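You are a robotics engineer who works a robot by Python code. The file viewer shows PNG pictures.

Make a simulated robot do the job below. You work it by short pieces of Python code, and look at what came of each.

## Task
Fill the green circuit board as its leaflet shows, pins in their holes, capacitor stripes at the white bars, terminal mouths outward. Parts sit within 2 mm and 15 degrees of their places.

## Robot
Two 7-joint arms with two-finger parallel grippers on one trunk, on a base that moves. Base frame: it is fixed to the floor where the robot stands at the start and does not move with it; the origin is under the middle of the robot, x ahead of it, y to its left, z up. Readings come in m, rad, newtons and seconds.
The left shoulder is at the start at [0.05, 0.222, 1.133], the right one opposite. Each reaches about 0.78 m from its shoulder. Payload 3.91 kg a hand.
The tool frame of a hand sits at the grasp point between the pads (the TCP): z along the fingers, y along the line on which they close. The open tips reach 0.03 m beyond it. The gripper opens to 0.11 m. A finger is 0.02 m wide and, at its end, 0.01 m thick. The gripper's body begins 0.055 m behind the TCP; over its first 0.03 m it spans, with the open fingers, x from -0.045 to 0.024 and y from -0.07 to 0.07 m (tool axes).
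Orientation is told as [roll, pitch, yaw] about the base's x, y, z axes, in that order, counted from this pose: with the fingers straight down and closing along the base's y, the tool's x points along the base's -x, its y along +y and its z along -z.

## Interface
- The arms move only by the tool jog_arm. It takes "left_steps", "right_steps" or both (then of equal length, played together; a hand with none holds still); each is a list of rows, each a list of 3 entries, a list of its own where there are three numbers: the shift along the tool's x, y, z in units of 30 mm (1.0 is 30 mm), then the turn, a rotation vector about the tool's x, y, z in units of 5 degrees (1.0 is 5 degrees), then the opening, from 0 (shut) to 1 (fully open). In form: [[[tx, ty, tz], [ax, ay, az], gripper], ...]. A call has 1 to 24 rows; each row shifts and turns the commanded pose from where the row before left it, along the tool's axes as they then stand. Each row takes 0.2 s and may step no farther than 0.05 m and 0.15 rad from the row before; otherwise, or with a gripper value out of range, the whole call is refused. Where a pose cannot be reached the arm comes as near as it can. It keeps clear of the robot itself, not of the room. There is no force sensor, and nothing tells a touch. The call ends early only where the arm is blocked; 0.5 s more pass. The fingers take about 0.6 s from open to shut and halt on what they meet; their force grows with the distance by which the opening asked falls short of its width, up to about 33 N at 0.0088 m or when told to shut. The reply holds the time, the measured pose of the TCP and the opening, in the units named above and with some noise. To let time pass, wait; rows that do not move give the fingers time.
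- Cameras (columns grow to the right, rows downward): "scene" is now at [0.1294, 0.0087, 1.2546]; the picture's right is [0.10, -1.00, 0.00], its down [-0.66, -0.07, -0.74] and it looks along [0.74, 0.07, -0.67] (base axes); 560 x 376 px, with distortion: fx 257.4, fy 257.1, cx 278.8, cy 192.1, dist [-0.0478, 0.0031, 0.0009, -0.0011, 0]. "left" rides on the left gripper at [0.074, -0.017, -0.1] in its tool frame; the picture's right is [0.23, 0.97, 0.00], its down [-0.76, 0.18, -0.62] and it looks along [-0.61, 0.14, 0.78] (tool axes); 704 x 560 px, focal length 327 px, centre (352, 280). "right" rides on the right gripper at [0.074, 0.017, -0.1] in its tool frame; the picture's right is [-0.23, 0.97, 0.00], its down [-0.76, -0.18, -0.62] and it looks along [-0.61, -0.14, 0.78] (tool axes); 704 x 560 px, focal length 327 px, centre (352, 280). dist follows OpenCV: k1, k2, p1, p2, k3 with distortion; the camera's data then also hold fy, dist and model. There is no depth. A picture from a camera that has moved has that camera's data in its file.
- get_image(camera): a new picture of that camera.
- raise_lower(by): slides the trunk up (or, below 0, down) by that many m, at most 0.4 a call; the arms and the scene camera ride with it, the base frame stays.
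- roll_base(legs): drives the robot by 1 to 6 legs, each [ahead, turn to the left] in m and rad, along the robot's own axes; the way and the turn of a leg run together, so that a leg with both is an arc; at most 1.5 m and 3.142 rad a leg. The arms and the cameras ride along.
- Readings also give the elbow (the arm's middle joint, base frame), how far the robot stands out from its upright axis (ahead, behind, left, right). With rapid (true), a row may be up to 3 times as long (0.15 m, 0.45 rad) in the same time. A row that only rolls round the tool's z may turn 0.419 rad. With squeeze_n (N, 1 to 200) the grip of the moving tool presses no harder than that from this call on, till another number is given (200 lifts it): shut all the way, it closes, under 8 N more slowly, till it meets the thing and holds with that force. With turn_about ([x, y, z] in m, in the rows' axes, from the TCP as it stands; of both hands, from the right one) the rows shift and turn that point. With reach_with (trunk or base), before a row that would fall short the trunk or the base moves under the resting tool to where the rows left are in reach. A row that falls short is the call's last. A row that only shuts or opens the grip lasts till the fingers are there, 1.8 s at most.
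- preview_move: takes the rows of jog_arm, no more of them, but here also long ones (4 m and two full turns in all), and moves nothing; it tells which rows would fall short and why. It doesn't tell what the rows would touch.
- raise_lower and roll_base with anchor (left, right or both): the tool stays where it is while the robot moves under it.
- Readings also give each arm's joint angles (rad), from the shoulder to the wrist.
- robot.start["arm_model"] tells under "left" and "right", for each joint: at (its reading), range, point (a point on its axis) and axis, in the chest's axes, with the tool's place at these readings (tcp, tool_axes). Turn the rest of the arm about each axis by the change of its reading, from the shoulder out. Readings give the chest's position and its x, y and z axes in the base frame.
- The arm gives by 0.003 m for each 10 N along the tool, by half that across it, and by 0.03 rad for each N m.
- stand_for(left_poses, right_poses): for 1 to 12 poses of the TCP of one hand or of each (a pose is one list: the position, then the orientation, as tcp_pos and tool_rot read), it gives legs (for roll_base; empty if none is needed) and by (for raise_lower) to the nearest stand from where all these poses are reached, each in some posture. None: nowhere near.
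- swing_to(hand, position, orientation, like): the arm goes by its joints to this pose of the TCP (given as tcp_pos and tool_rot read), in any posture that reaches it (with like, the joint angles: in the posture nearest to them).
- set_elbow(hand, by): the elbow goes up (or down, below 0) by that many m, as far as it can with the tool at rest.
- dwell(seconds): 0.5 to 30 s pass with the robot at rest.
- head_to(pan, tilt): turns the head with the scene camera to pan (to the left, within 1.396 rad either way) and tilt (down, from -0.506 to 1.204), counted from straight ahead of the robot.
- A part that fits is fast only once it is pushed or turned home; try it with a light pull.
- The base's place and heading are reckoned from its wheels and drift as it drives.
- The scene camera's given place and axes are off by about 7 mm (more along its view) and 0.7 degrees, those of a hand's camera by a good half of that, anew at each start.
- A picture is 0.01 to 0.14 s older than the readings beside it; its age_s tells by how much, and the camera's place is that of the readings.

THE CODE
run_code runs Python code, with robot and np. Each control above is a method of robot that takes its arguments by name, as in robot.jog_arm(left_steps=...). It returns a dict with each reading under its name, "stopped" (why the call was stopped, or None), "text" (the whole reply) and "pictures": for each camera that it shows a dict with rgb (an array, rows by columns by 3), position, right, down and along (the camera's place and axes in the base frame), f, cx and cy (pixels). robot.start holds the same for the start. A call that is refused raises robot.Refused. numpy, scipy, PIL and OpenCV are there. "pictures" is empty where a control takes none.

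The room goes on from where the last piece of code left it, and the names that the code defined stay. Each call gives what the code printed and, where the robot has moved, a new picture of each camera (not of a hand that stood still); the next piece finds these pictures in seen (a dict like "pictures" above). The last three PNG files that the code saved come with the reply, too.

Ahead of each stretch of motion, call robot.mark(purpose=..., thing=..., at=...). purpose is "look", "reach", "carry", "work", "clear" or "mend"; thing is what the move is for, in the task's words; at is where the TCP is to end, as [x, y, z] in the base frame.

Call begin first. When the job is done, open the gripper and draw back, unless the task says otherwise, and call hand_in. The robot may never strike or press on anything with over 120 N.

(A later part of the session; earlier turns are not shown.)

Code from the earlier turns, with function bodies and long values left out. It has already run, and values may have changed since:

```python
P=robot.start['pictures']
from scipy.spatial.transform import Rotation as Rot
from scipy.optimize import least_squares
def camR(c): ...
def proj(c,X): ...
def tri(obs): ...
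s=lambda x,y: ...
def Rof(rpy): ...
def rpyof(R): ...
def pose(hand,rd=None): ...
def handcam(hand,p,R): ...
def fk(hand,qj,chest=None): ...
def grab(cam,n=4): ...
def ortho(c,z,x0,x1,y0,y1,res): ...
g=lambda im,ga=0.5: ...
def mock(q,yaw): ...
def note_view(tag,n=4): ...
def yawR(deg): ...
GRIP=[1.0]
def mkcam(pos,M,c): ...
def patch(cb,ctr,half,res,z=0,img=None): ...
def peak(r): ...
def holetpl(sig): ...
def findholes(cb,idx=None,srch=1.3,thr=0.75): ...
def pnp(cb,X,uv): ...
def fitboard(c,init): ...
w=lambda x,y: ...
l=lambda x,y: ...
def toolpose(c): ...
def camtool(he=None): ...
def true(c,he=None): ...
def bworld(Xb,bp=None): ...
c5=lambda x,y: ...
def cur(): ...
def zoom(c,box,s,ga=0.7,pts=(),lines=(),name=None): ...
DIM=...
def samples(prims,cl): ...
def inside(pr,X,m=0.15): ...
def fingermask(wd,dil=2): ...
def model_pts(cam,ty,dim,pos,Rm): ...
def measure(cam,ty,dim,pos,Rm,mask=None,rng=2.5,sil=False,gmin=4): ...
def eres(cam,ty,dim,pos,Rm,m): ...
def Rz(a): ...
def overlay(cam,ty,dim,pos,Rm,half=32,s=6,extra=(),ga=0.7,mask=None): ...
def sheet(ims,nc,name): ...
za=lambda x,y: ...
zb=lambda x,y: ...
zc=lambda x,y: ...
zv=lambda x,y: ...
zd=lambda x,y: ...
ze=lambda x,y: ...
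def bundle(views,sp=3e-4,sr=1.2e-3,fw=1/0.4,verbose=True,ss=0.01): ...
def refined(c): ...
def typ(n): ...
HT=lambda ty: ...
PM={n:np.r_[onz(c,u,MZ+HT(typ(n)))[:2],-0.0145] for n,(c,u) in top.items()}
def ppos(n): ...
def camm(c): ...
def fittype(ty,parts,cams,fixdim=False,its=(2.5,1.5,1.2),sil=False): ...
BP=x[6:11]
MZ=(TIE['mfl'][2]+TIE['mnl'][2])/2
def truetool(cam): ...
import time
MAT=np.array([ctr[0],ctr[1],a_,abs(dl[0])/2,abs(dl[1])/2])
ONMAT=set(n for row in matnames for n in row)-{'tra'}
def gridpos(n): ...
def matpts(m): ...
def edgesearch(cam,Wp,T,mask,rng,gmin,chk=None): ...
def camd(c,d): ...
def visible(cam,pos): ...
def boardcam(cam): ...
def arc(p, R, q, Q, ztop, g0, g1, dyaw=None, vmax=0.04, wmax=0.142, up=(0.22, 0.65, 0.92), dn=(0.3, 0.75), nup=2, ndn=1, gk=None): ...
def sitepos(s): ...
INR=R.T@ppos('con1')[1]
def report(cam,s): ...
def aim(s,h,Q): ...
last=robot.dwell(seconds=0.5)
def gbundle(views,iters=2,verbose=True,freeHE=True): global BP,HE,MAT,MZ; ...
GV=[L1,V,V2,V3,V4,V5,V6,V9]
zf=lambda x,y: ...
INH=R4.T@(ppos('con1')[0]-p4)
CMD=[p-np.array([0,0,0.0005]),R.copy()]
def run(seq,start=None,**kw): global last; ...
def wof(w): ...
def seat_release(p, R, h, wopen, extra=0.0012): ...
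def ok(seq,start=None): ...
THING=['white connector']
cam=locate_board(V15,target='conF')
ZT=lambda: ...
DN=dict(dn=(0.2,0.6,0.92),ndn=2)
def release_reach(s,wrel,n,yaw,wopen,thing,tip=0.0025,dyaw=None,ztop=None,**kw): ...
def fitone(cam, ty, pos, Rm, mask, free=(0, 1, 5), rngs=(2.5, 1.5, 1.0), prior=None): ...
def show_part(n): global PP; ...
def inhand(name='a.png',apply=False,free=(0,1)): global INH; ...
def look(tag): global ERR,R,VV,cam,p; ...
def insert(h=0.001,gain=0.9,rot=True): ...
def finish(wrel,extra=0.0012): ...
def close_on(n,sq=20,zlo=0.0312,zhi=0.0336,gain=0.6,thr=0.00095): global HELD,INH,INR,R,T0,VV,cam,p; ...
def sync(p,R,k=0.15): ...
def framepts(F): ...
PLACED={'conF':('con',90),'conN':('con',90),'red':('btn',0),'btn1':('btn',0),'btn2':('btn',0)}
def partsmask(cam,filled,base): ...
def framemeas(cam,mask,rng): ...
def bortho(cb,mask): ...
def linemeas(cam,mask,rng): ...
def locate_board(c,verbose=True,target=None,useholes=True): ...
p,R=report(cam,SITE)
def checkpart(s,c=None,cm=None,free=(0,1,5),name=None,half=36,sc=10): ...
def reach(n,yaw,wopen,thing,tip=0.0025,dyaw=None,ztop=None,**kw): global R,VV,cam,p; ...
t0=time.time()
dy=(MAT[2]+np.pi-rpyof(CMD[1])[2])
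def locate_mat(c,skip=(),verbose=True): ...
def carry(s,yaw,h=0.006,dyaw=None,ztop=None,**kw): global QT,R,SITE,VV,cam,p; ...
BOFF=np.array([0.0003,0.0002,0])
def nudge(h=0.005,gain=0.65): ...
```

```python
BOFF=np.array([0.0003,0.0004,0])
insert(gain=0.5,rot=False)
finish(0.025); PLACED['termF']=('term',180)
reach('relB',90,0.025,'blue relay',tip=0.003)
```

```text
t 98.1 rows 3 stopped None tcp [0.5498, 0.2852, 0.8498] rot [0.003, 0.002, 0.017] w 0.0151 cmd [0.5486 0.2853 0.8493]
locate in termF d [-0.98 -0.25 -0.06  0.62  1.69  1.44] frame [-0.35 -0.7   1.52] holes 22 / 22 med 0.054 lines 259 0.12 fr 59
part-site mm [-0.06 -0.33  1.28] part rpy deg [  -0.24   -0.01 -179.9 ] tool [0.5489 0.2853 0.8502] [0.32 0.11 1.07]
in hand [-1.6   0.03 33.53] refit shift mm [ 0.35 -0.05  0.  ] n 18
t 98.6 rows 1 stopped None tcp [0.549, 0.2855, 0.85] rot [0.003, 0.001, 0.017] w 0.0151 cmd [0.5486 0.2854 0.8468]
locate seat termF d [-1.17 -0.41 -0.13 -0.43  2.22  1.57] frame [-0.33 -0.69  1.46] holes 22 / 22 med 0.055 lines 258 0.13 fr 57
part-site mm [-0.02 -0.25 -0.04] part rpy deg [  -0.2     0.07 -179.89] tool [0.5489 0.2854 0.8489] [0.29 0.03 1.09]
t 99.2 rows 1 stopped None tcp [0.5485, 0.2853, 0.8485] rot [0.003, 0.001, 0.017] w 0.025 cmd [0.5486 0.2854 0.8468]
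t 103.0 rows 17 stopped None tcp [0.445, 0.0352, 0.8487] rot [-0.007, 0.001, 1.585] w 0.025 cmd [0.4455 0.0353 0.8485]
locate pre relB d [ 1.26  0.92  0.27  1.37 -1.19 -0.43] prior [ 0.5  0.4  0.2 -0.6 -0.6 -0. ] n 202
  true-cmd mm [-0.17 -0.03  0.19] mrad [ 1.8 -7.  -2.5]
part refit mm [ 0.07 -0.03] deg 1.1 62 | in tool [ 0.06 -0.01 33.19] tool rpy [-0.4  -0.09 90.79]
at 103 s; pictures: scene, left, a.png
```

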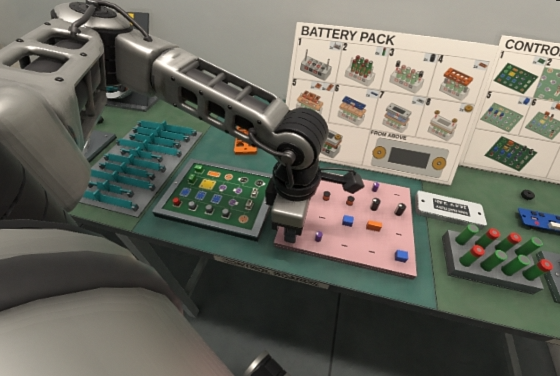

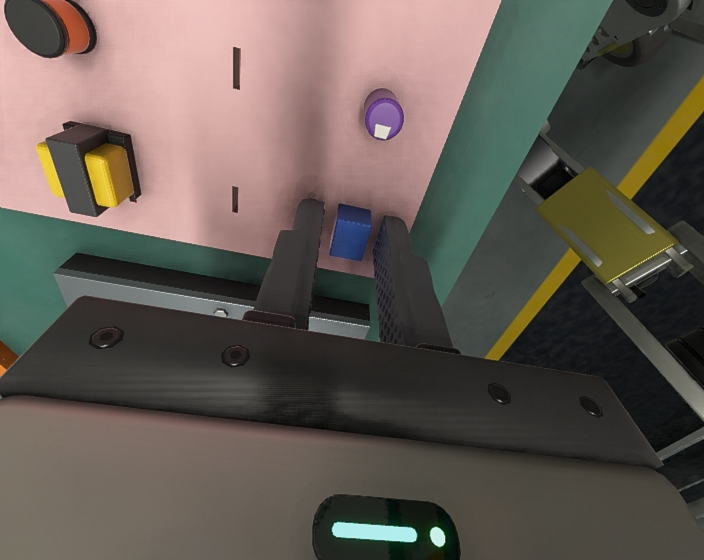

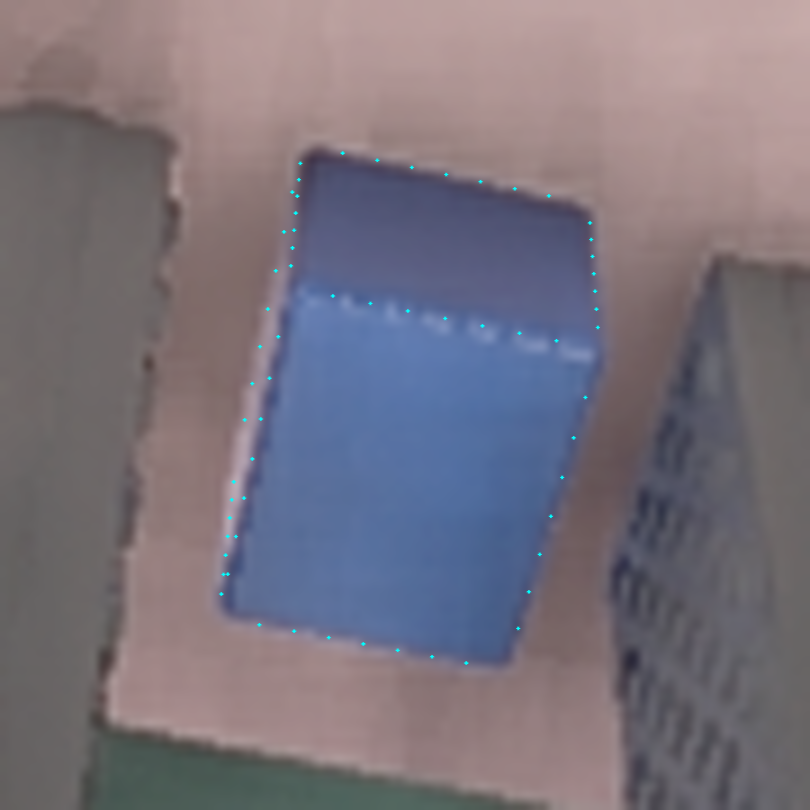

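```python
close_on('relB',zhi=0.0345)
assert 0.012<last['left_width']<0.016
carry('rel0',0)
```

```text
t 104.0 rows 1 stopped None tcp [0.4449, 0.0353, 0.8487] rot [-0.007, -0.001, 1.586] w 0.0142 cmd [0.4454 0.0353 0.8485]
locate grasp relB d [ 1.29  0.91  0.42  2.39 -0.85  0.04] prior [ 0.5  0.4  0.2  0.5 -0.5  0.4] n 137
  true-cmd mm [-0.22  0.04  0.19] mrad [ 2.3 -5.8 -1.4]
before [ 0.06 -0.01 33.19] as it stood, in tool [ 0.15 -0.09 33.22]
in hand [ 0.15  0.03 33.22] refit shift mm [-0.04  0.    0.  ] n 20
t 107.8 rows 17 stopped None tcp [0.4823, 0.2857, 0.8551] rot [-0.008, -0.004, 0.019] w 0.0142 cmd [0.4828 0.2854 0.8546]
locate hover rel0 d [0.09 0.37 1.46 3.03 0.63 1.4 ] frame [ 0.12 -0.62  0.44] holes 23 / 23 med 0.042 lines 341 0.09 fr 31
part-site mm [-0.65  0.08  6.15] part rpy deg [  0.03  -0.   -89.84] tool [0.4818 0.285  0.8547] [-0.4  -0.16  1.13]
  true-cmd mm [-0.67  0.07  0.15] mrad [-0.1 -0.4  2.8]
in hand [ 0.11  0.03 33.22] refit shift mm [-0.03 -0.12  0.  ] n 22
at 108 s; pictures: scene, left, b.png, a.png
```

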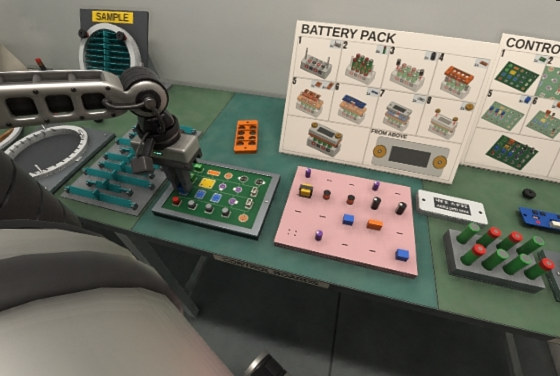

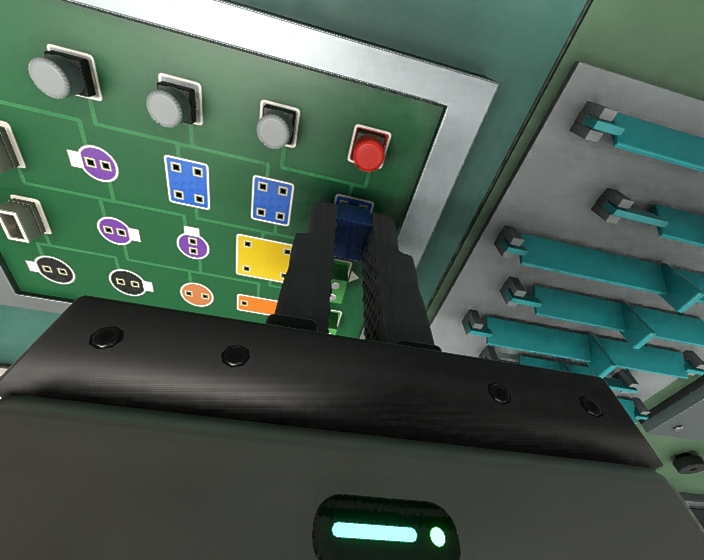

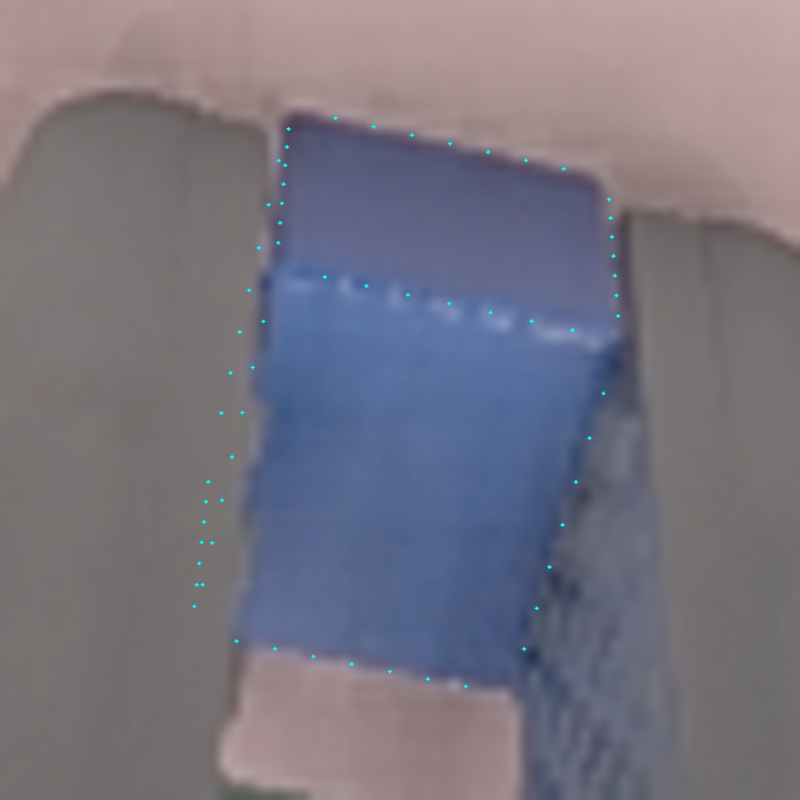

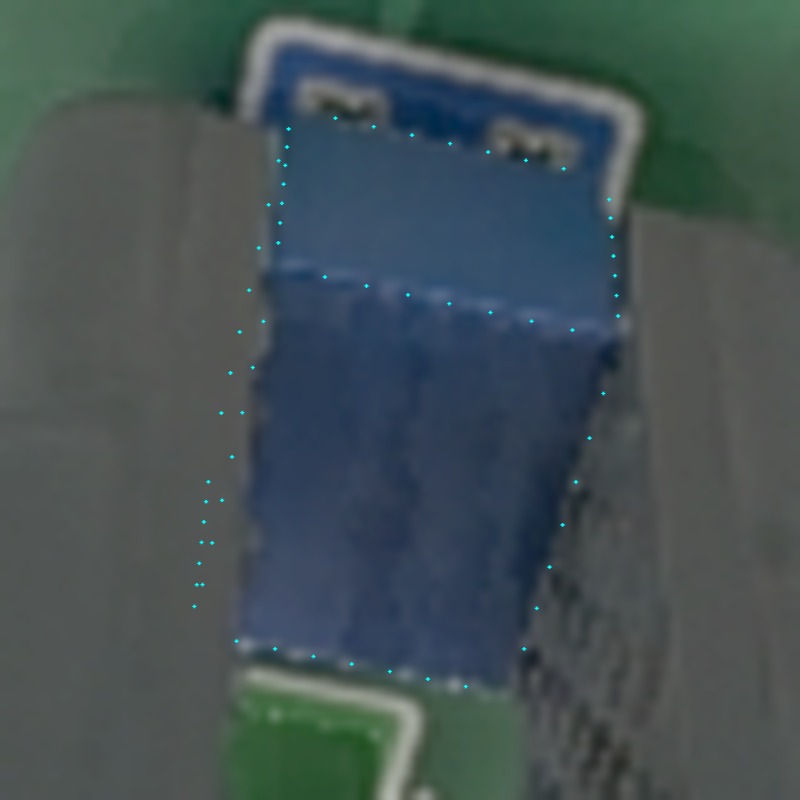

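```python
def insert(h=0.001,gain=0.5,rot=False):
    cp,cR=CMD; rv=Rot.from_matrix(QT@R.T).as_rotvec()
    dR=Rot.from_rotvec(np.where(abs(rv)>0.008,rv,0)*rot).as_matrix()
    e=p+dR@R@INH-sitepos(SITE); lat=-gain*e[:2]; h0=e[2]
    hs=[max(h0-0.0012,min(h0,0.0057))]+([0.0036] if h0>0.0045 and h<0.0025 else [])+[h]
    seq=[(cp+np.r_[lat,hh-h0],dR@cR,0) for hh in hs]
    robot.mark(purpose='work',thing=THING[0],at=aim(SITE,0,QT).tolist())
    run(seq); look('in'); inhand(name='c.png')
insert(gain=0.55)
finish(0.024); PLACED['rel0']=('rel',90)
reach('relA',90,0.025,'blue relay',tip=0.003)
```

```text
t 108.6 rows 3 stopped None tcp [0.4836, 0.288, 0.8504] rot [-0.009, -0.004, 0.021] w 0.0142 cmd [0.483  0.2853 0.8495]
locate in rel0 d [-0.82 -0.11  1.21 -0.47  2.49 -0.1 ] frame [ 0.16 -0.59  0.65] holes 23 / 23 med 0.056 lines 337 0.09 fr 13
part-site mm [0.07 0.9  1.42] part rpy deg [  0.06  -0.08 -89.75] tool [0.4825 0.2859 0.85  ] [-0.48 -0.2   1.23]
in hand [ 0.11  0.03 33.22] refit shift mm [-0.05 -0.07  0.  ] n 20
t 109.0 rows 1 stopped None tcp [0.4831, 0.2858, 0.848] rot [-0.008, -0.004, 0.019] w 0.0142 cmd [0.483  0.285  0.8468]
locate seat rel0 d [-0.62 -0.01  0.6  -0.6   0.58  2.41] frame [ 0.16 -0.6   0.43] holes 23 / 23 med 0.043 lines 328 0.08 fr 14
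part-site mm [0.17 0.24 0.18] part rpy deg [  0.04   0.02 -89.75] tool [0.4826 0.2852 0.8488] [-0.38 -0.18  1.22]
t 109.6 rows 1 stopped None tcp [0.4827, 0.2863, 0.8465] rot [-0.006, -0.004, 0.019] w 0.0239 cmd [0.483  0.285  0.8468]
t 113.3 rows 17 stopped None tcp [0.5008, -0.0623, 0.849] rot [0.002, -0.001, 1.59] w 0.0239 cmd [ 0.4991 -0.064   0.8485]
locate pre relA d [ 1.04 -0.91  0.57 -2.5   1.39  0.48] prior [ 1.3 -0.2 -0.3 -0.8  0.2  0.3] n 380
  true-cmd mm [0.11 1.06 1.59] mrad [0.1 3.1 2.8]
part refit mm [ 0.33 -0.11] deg 0.6 59 | in tool [ 1.18 -0.31 34.59] tool rpy [ 0.18 -0.01 91.09]
at 113 s; pictures: scene, left, c.png, a.png
```

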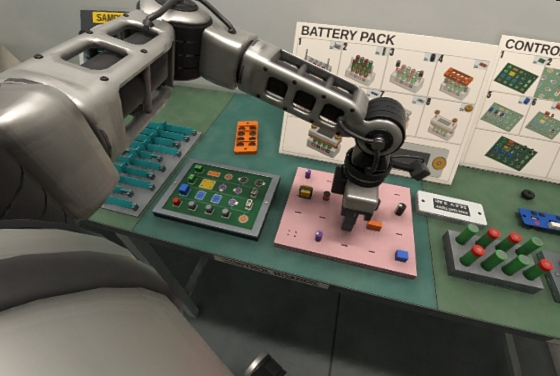

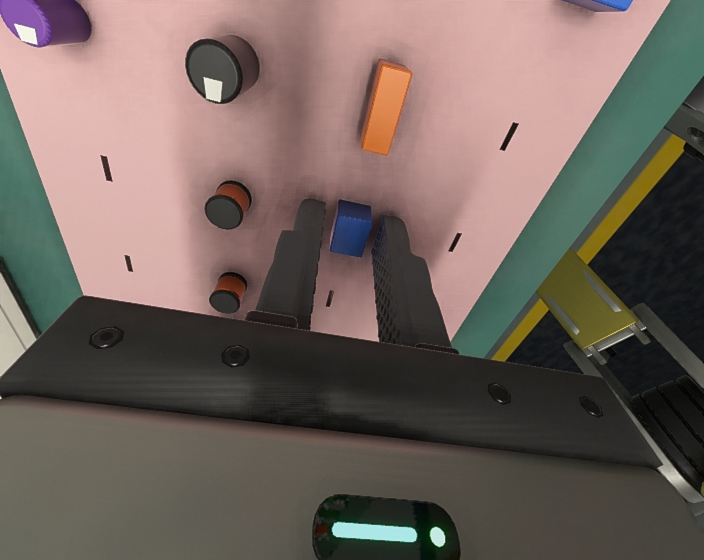

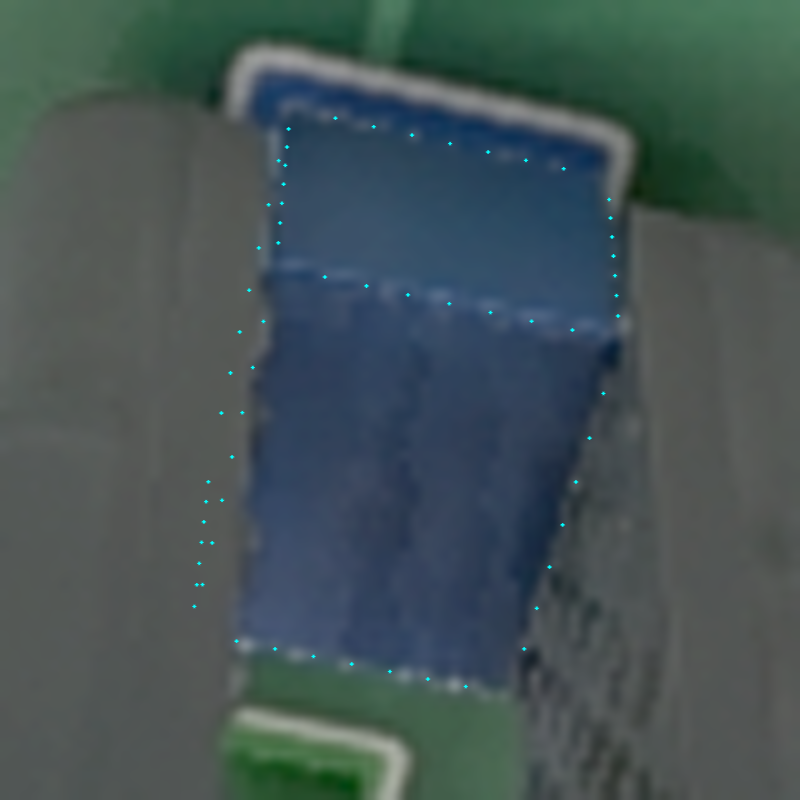

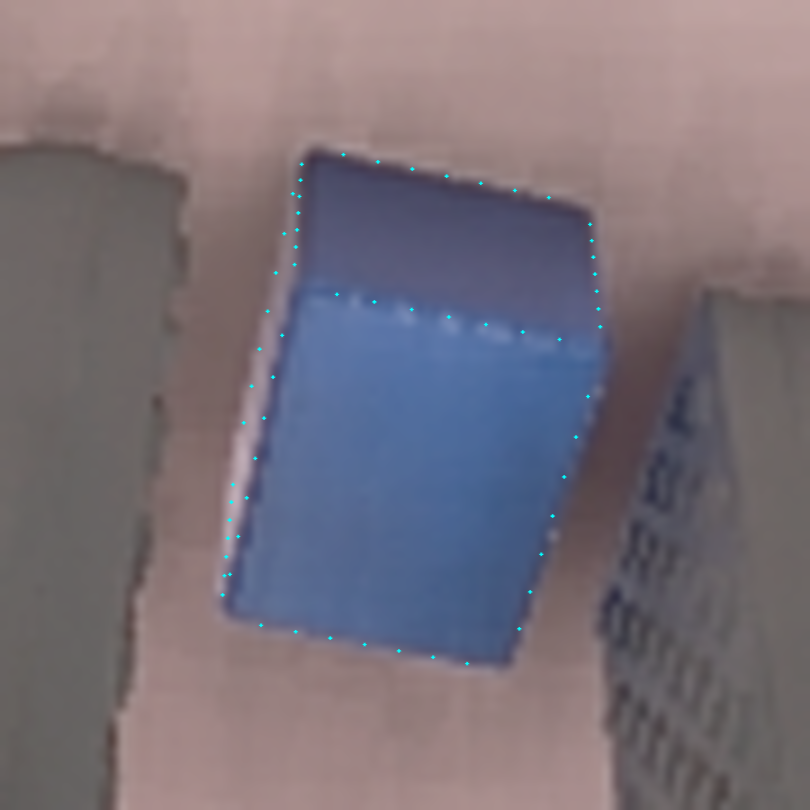

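```python
close_on('relA',zhi=0.035)
assert 0.012<last['left_width']<0.016
carry('rel1',0,h=0.0068)
```

```text
t 114.2 rows 1 stopped None tcp [0.5008, -0.0624, 0.849] rot [0.002, -0.001, 1.588] w 0.0142 cmd [ 0.4991 -0.0638  0.8487]
locate grasp relA d [ 1.13 -0.96  0.55 -2.51  1.35 -0.03] prior [ 1.3 -0.2 -0.3 -0.6  0.4 -0.5] n 319
  true-cmd mm [0.16 0.82 1.38] mrad [-0.4  2.   1.5]
before [ 1.18 -0.31 34.59] as it stood, in tool [ 1.08 -0.22 34.62]
in hand [ 1.08  0.03 34.62] refit shift mm [-0.09  0.    0.  ] n 23
t 118.0 rows 17 stopped None tcp [0.4855, 0.2499, 0.8567] rot [0.005, 0.001, 0.019] w 0.0142 cmd [0.4844 0.2481 0.8568]
locate hover rel1 d [-0.82 -0.1   0.67  1.7   1.03  2.33] frame [ 0.07 -0.77  1.94] holes 20 / 20 med 0.053 lines 305 0.1 fr 67
part-site mm [0.68 1.01 6.84] part rpy deg [ -0.06   0.28 -89.79] tool [0.4848 0.2485 0.8568] [0.42 0.08 1.18]
  true-cmd mm [0.7  0.86 0.04] mrad [4.8 1.1 3.6]
in hand [ 0.99  0.03 34.62] refit shift mm [0.06 0.09 0.  ] n 23
at 118 s; pictures: scene, left, b.png, a.png
```

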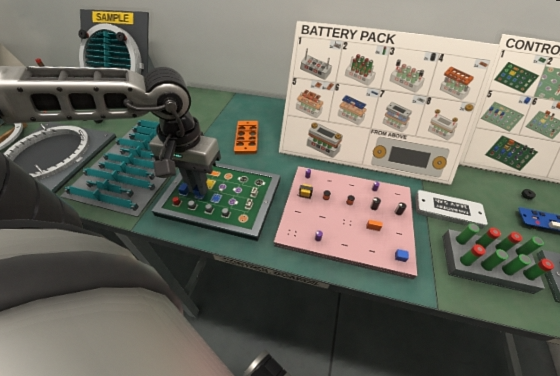

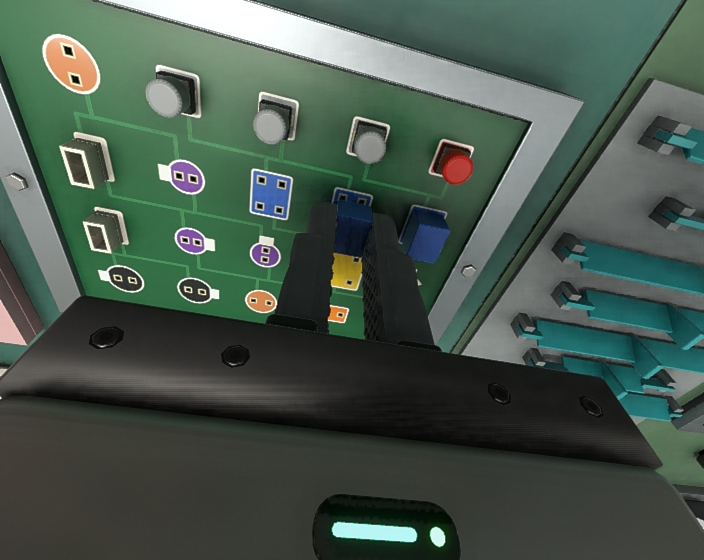

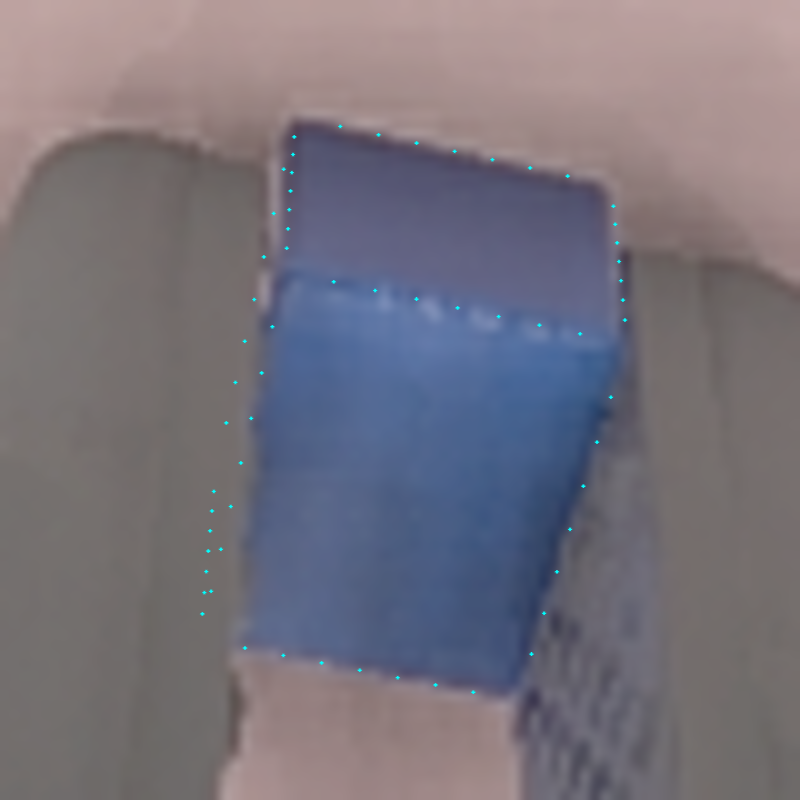

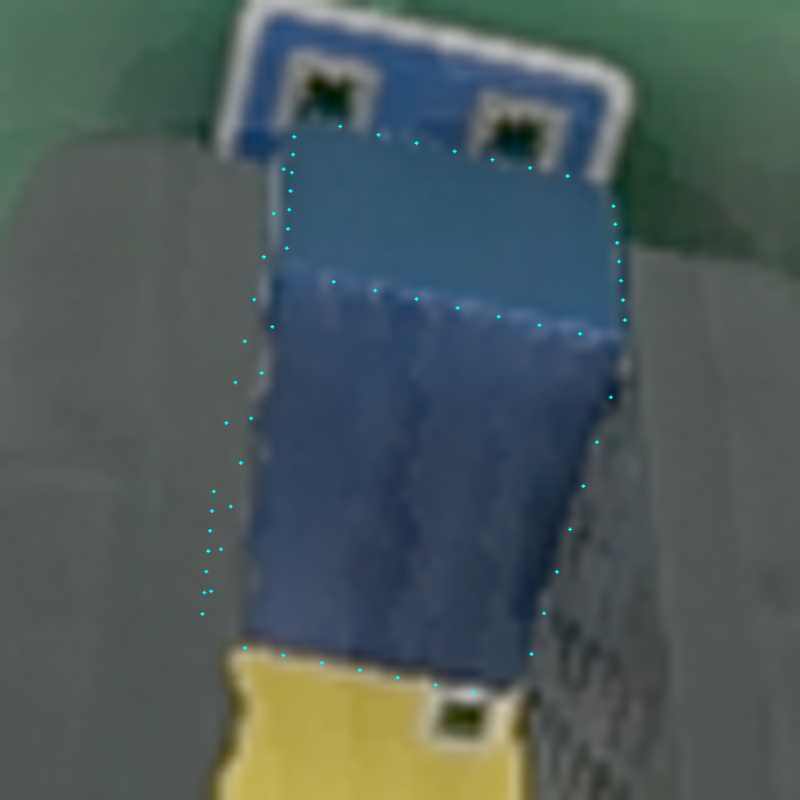

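```python
c1=tri([(P['scene'],(1108/2.5,598/2.5)),(P['right'],(298,243))]); c2=tri([(P['scene'],(1088/2.5,556/2.5)),(P['right'],(309,272))]); print(c1,c2)
assert max(c1[0][2],c2[0][2])<0.895
insert(gain=0.55)
finish(0.024); PLACED['rel1']=('rel',90)
reach('relC',90,0.024,'blue relay',tip=0.003)
```

```text
(array([ 0.4664, -0.2783,  0.8604]), [array([-1.6, -1.8]), array([-2.8, -2.6])]) (array([ 0.5104, -0.2785,  0.8601]), [array([-1.2, -1.7]), array([-2.2, -2.4])])
t 119.0 rows 3 stopped None tcp [0.4832, 0.2485, 0.8515] rot [0.005, 0.001, 0.019] w 0.0142 cmd [0.4841 0.2476 0.851 ]
locate in rel1 d [-0.65  0.11  0.62  1.12  0.53  0.99] frame [ 0.11 -0.76  1.24] holes 19 / 19 med 0.073 lines 290 0.09 fr 73
part-site mm [-0.42 -0.34  1.28] part rpy deg [ -0.05   0.27 -89.81] tool [0.4837 0.2472 0.8513] [0.41 0.07 1.16]
in hand [ 0.99  0.03 34.62] refit shift mm [ 0.35 -0.26  0.  ] n 18
t 119.5 rows 1 stopped None tcp [0.4843, 0.2472, 0.8512] rot [0.005, 0.0, 0.019] w 0.0142 cmd [0.4843 0.2478 0.8485]
locate seat rel1 d [-0.72  0.1   1.17  2.21 -0.4   0.49] frame [ 0.13 -0.73  1.17] holes 19 / 19 med 0.062 lines 281 0.09 fr 65
part-site mm [-0.36 -0.42 -0.01] part rpy deg [  0.01   0.24 -89.84] tool [0.4837 0.2471 0.85  ] [0.39 0.01 1.13]
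t 120.1 rows 1 stopped None tcp [0.4844, 0.249, 0.8493] rot [0.004, 0.001, 0.019] w 0.0239 cmd [0.4843 0.2478 0.8485]
t 124.0 rows 17 stopped None tcp [0.4481, -0.1653, 0.8495] rot [0.001, 0.0, 1.585] w 0.0239 cmd [ 0.4488 -0.1648  0.8485]
locate pre relC d [-0.02  0.33  0.65 -0.56  0.93 -0.16] prior [ 0.3  0.3  0.2  0.6 -0.3  0.7] n 262
  true-cmd mm [-1.39 -0.69  1.19] mrad [-1.7  2.6 -3.7]
part refit mm [0.14 0.09] deg 0.1 62 | in tool [-0.82 -1.63 34.19] tool rpy [ 0.15  0.1  90.72]
at 124 s; pictures: scene, left, c.png, a.png
```

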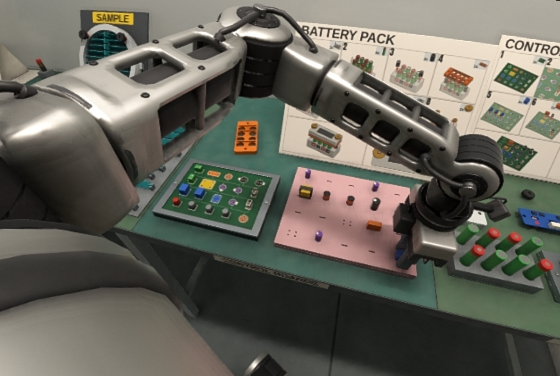

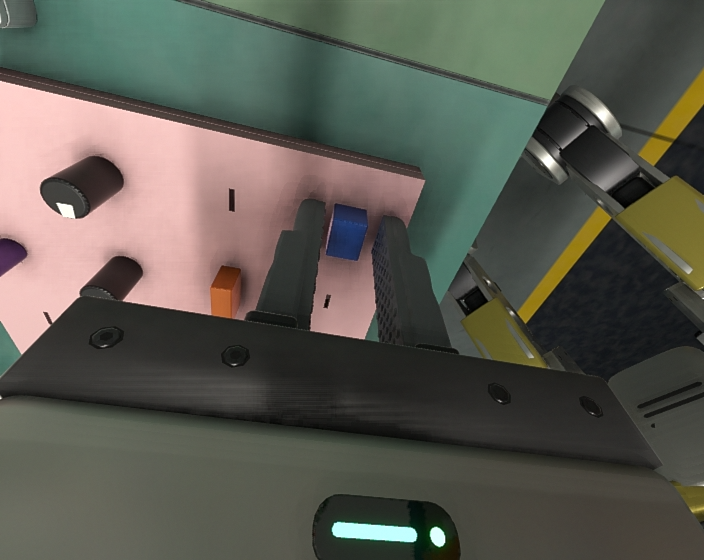

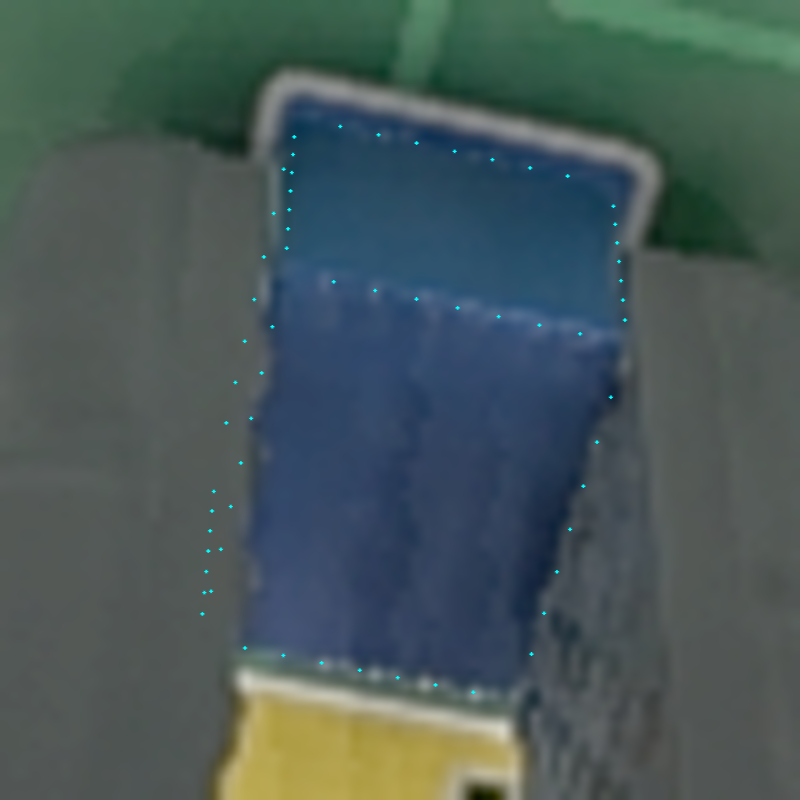

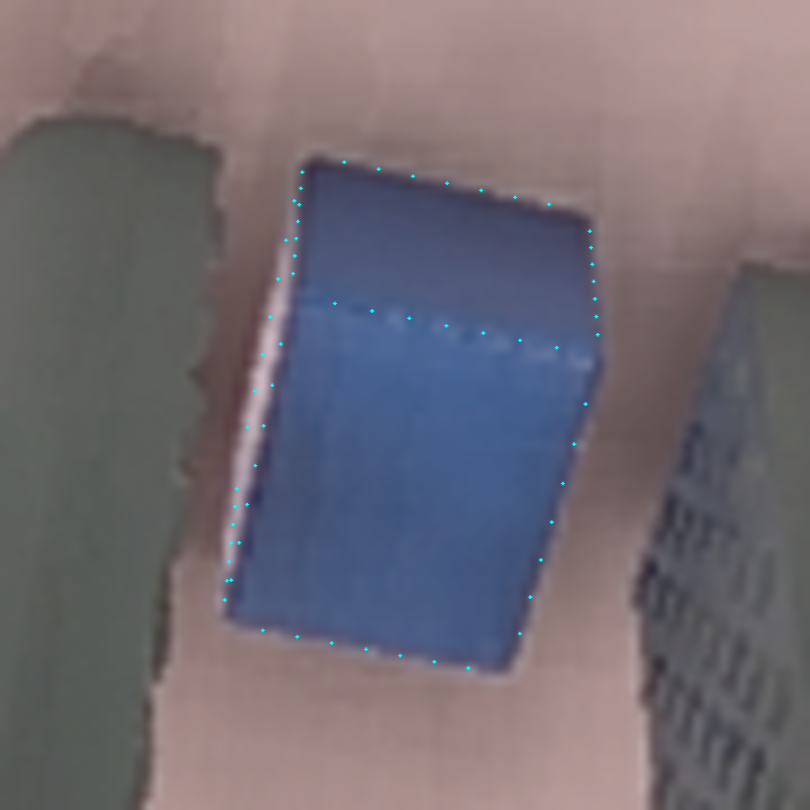

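```python
close_on('relC',zhi=0.035,gain=0.55)
assert 0.012<last['left_width']<0.016
carry('rel2',0,h=0.0068)
```

```text
t 125.3 rows 3 stopped None tcp [0.4486, -0.1644, 0.8495] rot [0.001, 0.0, 1.585] w 0.0137 cmd [ 0.4495 -0.1649  0.8487]
locate grasp relC d [ 0.08  0.33  1.54 -0.47  1.52  0.51] prior [-0.   0.5  0.9  0.5  0.1  1.1] n 199
  true-cmd mm [-0.84 -0.18  0.6 ] mrad [-1.3  1.9 -3.2]
before [-0.82 -1.63 34.19] as it stood, in tool [-0.41 -0.38 33.78]
in hand [-0.41  0.03 33.78] refit shift mm [-0.08  0.    0.  ] n 20
t 129.1 rows 17 stopped None tcp [0.4825, 0.2119, 0.8563] rot [0.0, -0.003, 0.019] w 0.0137 cmd [0.4836 0.2111 0.8559]
locate hover rel2 d [-1.43  0.81 -0.45  1.65  2.52  3.06] frame [-0.29 -0.61 -1.77] holes 9 / 9 med 0.065 lines 218 0.09 fr 143
part-site mm [-0.98  0.42  6.88] part rpy deg [  0.01  -0.03 -89.84] tool [0.4823 0.2111 0.856 ] [0.1  0.07 1.14]
  true-cmd mm [-0.99  0.42  0.08] mrad [-0.5 -0.3  2.9]
in hand [-0.5   0.03 33.78] refit shift mm [0.04 0.24 0.  ] n 19
at 129 s; pictures: scene, left, b.png, a.png
```

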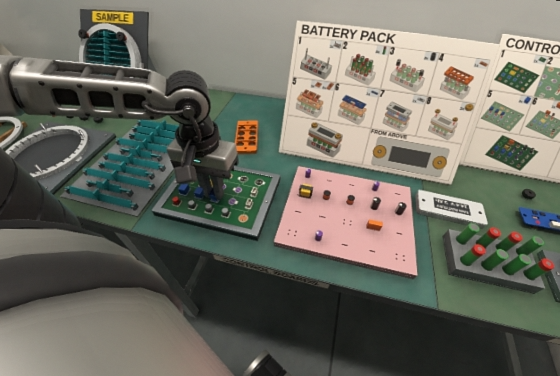

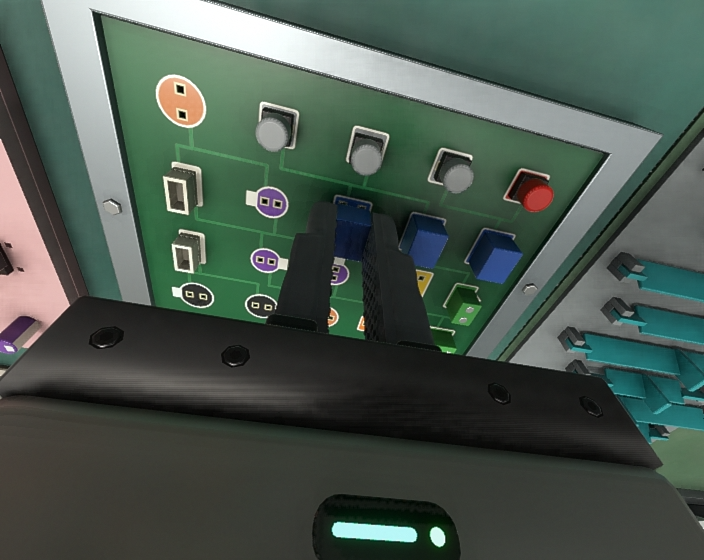

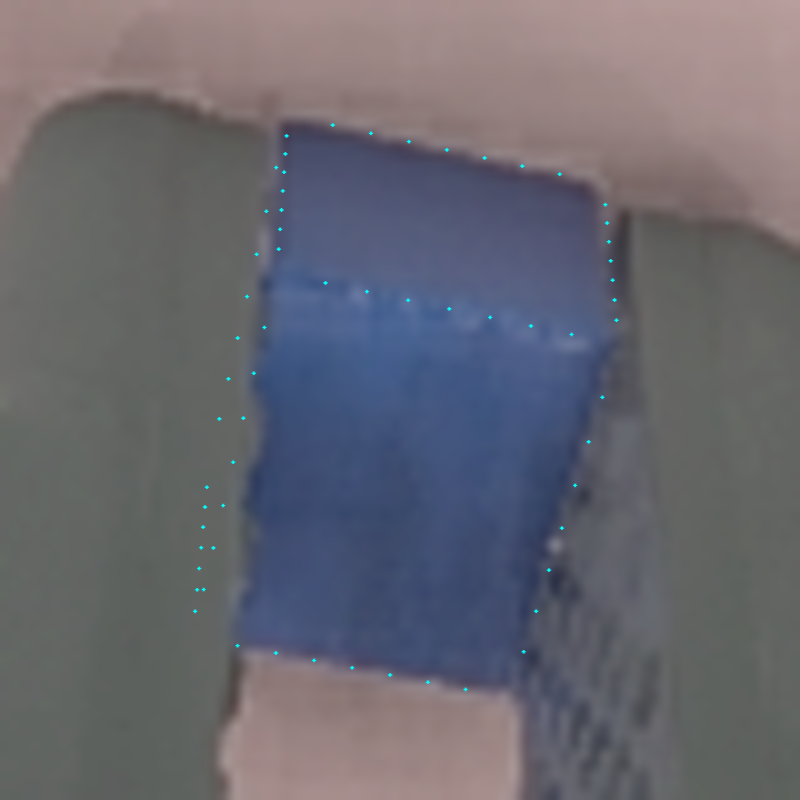

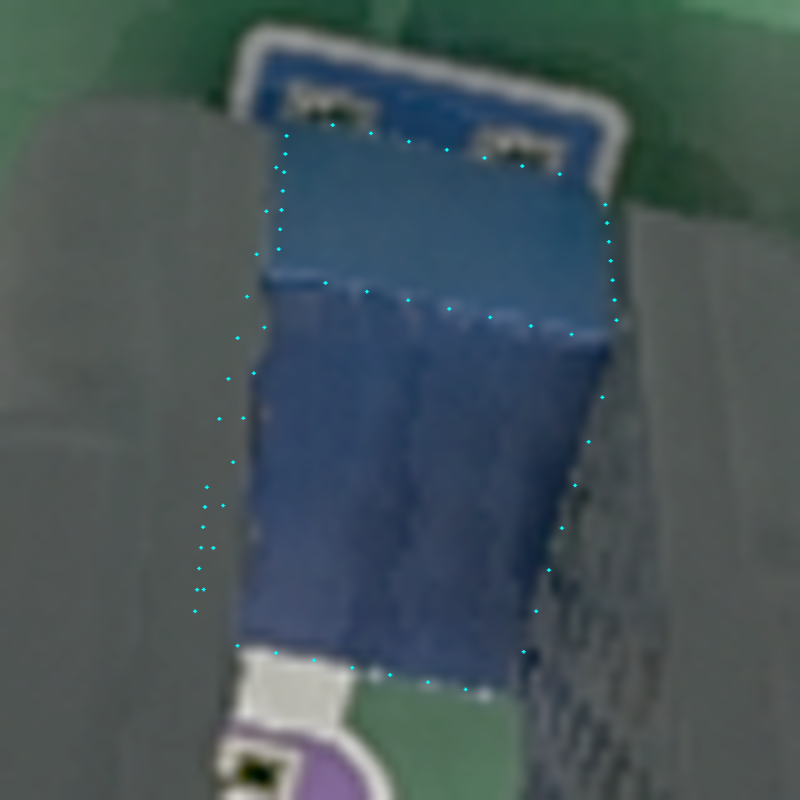

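```python
insert(gain=0.45)
finish(0.024); PLACED['rel2']=('rel',90)
reach('film',0,0.035,'orange film capacitor',tip=0.004)
```

```text
t 130.0 rows 3 stopped None tcp [0.4834, 0.2118, 0.8505] rot [0.0, -0.003, 0.019] w 0.0137 cmd [0.4839 0.2109 0.8501]
locate in rel2 d [-0.73  0.7   0.88 -0.77  3.7   2.79] frame [-0.18 -0.59 -1.54] holes 9 / 9 med 0.08 lines 218 0.09 fr 126
part-site mm [0.26 0.76 0.55] part rpy deg [  0.02  -0.02 -89.85] tool [0.4835 0.2114 0.8497] [0.12 0.07 1.12]
in hand [-0.5   0.03 33.78] refit shift mm [ 0.3  -0.32  0.  ] n 19
t 130.6 rows 1 stopped None tcp [0.4839, 0.2119, 0.8498] rot [0.0, -0.003, 0.019] w 0.0137 cmd [0.4839 0.2106 0.8483]
locate seat rel2 d [-1.01 -0.14  1.6   0.3   2.1   1.35] frame [-0.15 -0.59 -2.3 ] holes 9 / 9 med 0.065 lines 216 0.09 fr 131
part-site mm [-0.37  0.56  0.21] part rpy deg [  0.09  -0.04 -89.8 ] tool [0.4828 0.2112 0.8494] [ 0.09 -0.    1.18]
t 131.2 rows 1 stopped None tcp [0.4835, 0.2128, 0.849] rot [0.0, -0.003, 0.019] w 0.0242 cmd [0.4839 0.2106 0.8483]
t 134.4 rows 14 stopped None tcp [0.5004, -0.1141, 0.8517] rot [0.0, -0.003, 0.019] w 0.0351 cmd [ 0.5001 -0.1139  0.8495]
locate pre film d [-0.69  0.55  1.43  2.16 -1.28  1.15] prior [-0.7  0.   1.3  0.9 -0.6  0.1] n 280
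  true-cmd mm [0.96 0.31 1.13] mrad [ 0.5 -3.1  3.7]
part refit mm [-0.09 -0.05] deg 0.1 62 | in tool [ 1.16 -0.36 35.13] tool rpy [ 0.02 -0.18  1.15]
at 134 s; pictures: scene, left, c.png, a.png
```

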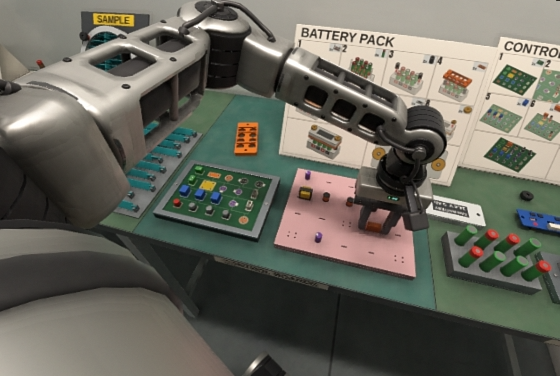

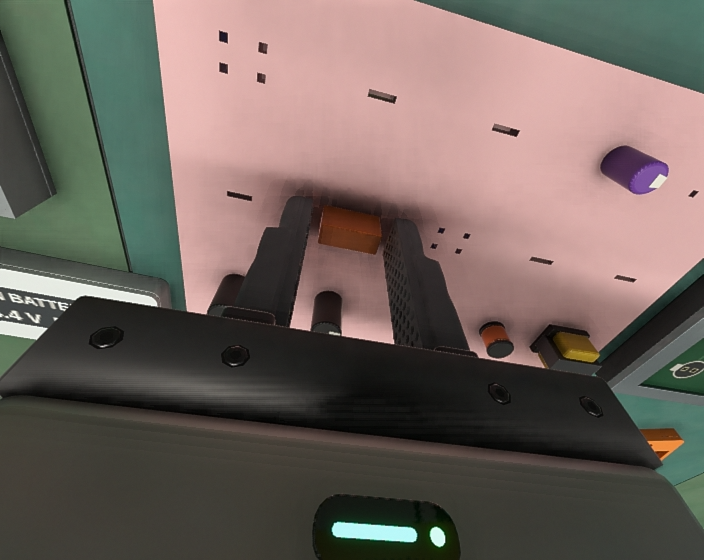

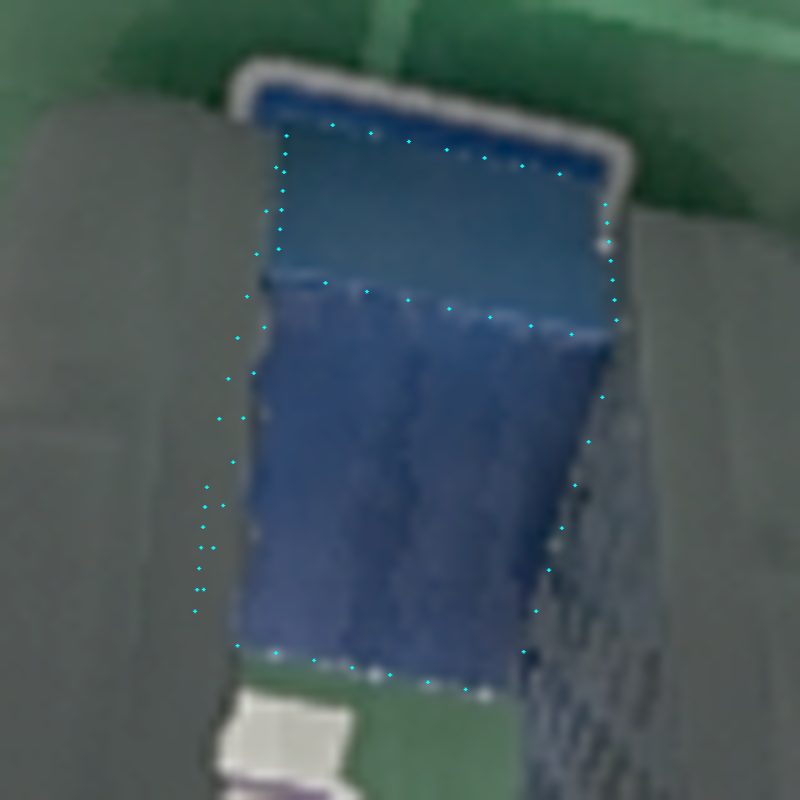

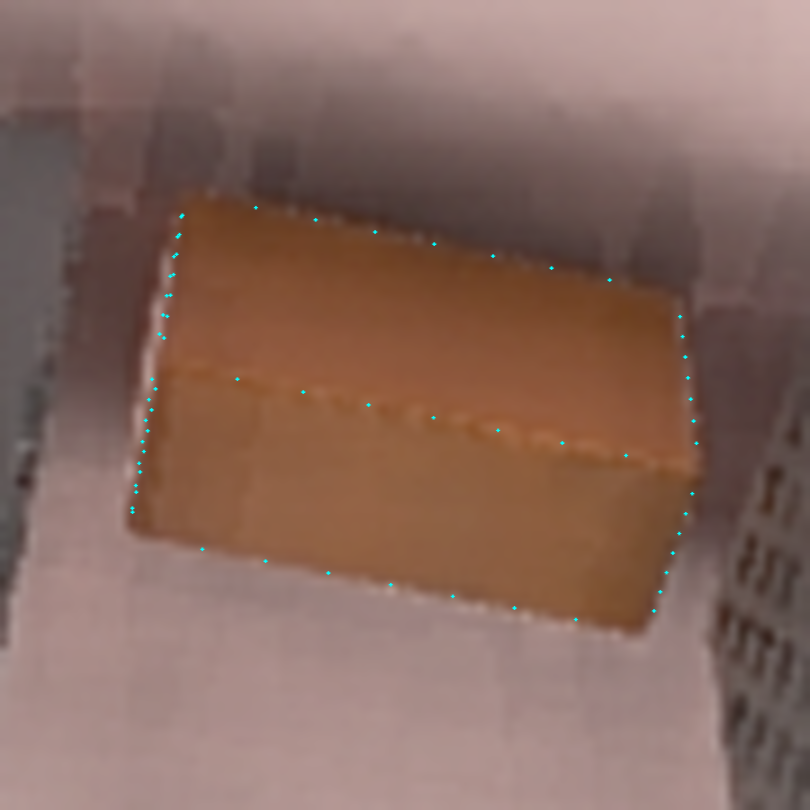

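```python
close_on('film',zhi=0.036)
assert 0.022<last['left_width']<0.028
def inhand_yaw():
    ty=typ(HELD); ct=mkcam(camtool()['position'],camR(camtool()),VV)
    (pos,Rm),x,k=fitone(ct,ty,INH,INR,fingermask(VV['rd']['left_width'],0),free=(0,1,5),rngs=(1.8,1.2,1.0)); print('in-hand shift',(x[:2]*1000).round(2),'yaw about tool z deg',np.degrees(x[5]).round(2),k); return pos,Rm
inhand_yaw()
carry('film',0,h=0.0068); inhand_yaw();
```

```text
t 135.2 rows 1 stopped None tcp [0.5006, -0.1143, 0.8516] rot [-0.002, -0.005, 0.019] w 0.025 cmd [ 0.5002 -0.1139  0.8497]
locate grasp film d [-0.56  0.43  1.38  2.76 -1.47  1.45] prior [-0.6  0.   1.3  0.1 -1.5  0.1] n 234
  true-cmd mm [ 0.97 -0.01  0.72] mrad [ 0.6 -3.1  3.4]
before [ 1.16 -0.36 35.13] as it stood, in tool [ 1.33 -0.09 34.88]
in hand [ 1.33  0.03 34.88] refit shift mm [-0.  0.  0.] n 22
in-hand shift [-0.    0.24] yaw about tool z deg 0.16 22
t 138.6 rows 15 stopped None tcp [0.5528, 0.2497, 0.8581] rot [-0.002, -0.005, 0.019] w 0.025 cmd [0.5526 0.2493 0.8571]
locate hover film d [ 0.69  0.3   0.85 -0.24 -2.64  3.06] frame [-0.27 -0.86  0.76] holes 14 / 14 med 0.067 lines 263 0.14 fr 58
part-site mm [-0.75  0.34  6.47] part rpy deg [-0.07 -0.03  0.2 ] tool [0.5515 0.2493 0.8567] [-0.04 -0.24  1.18]
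  true-cmd mm [-0.78  0.37 -0.33] mrad [-1.2 -0.6  3.5]
in hand [ 1.33  0.03 34.88] refit shift mm [0.02 0.01 0.  ] n 20
in-hand shift [0.02 0.  ] yaw about tool z deg -0.06 20
at 139 s; pictures: scene, left, b.png, a.png
```

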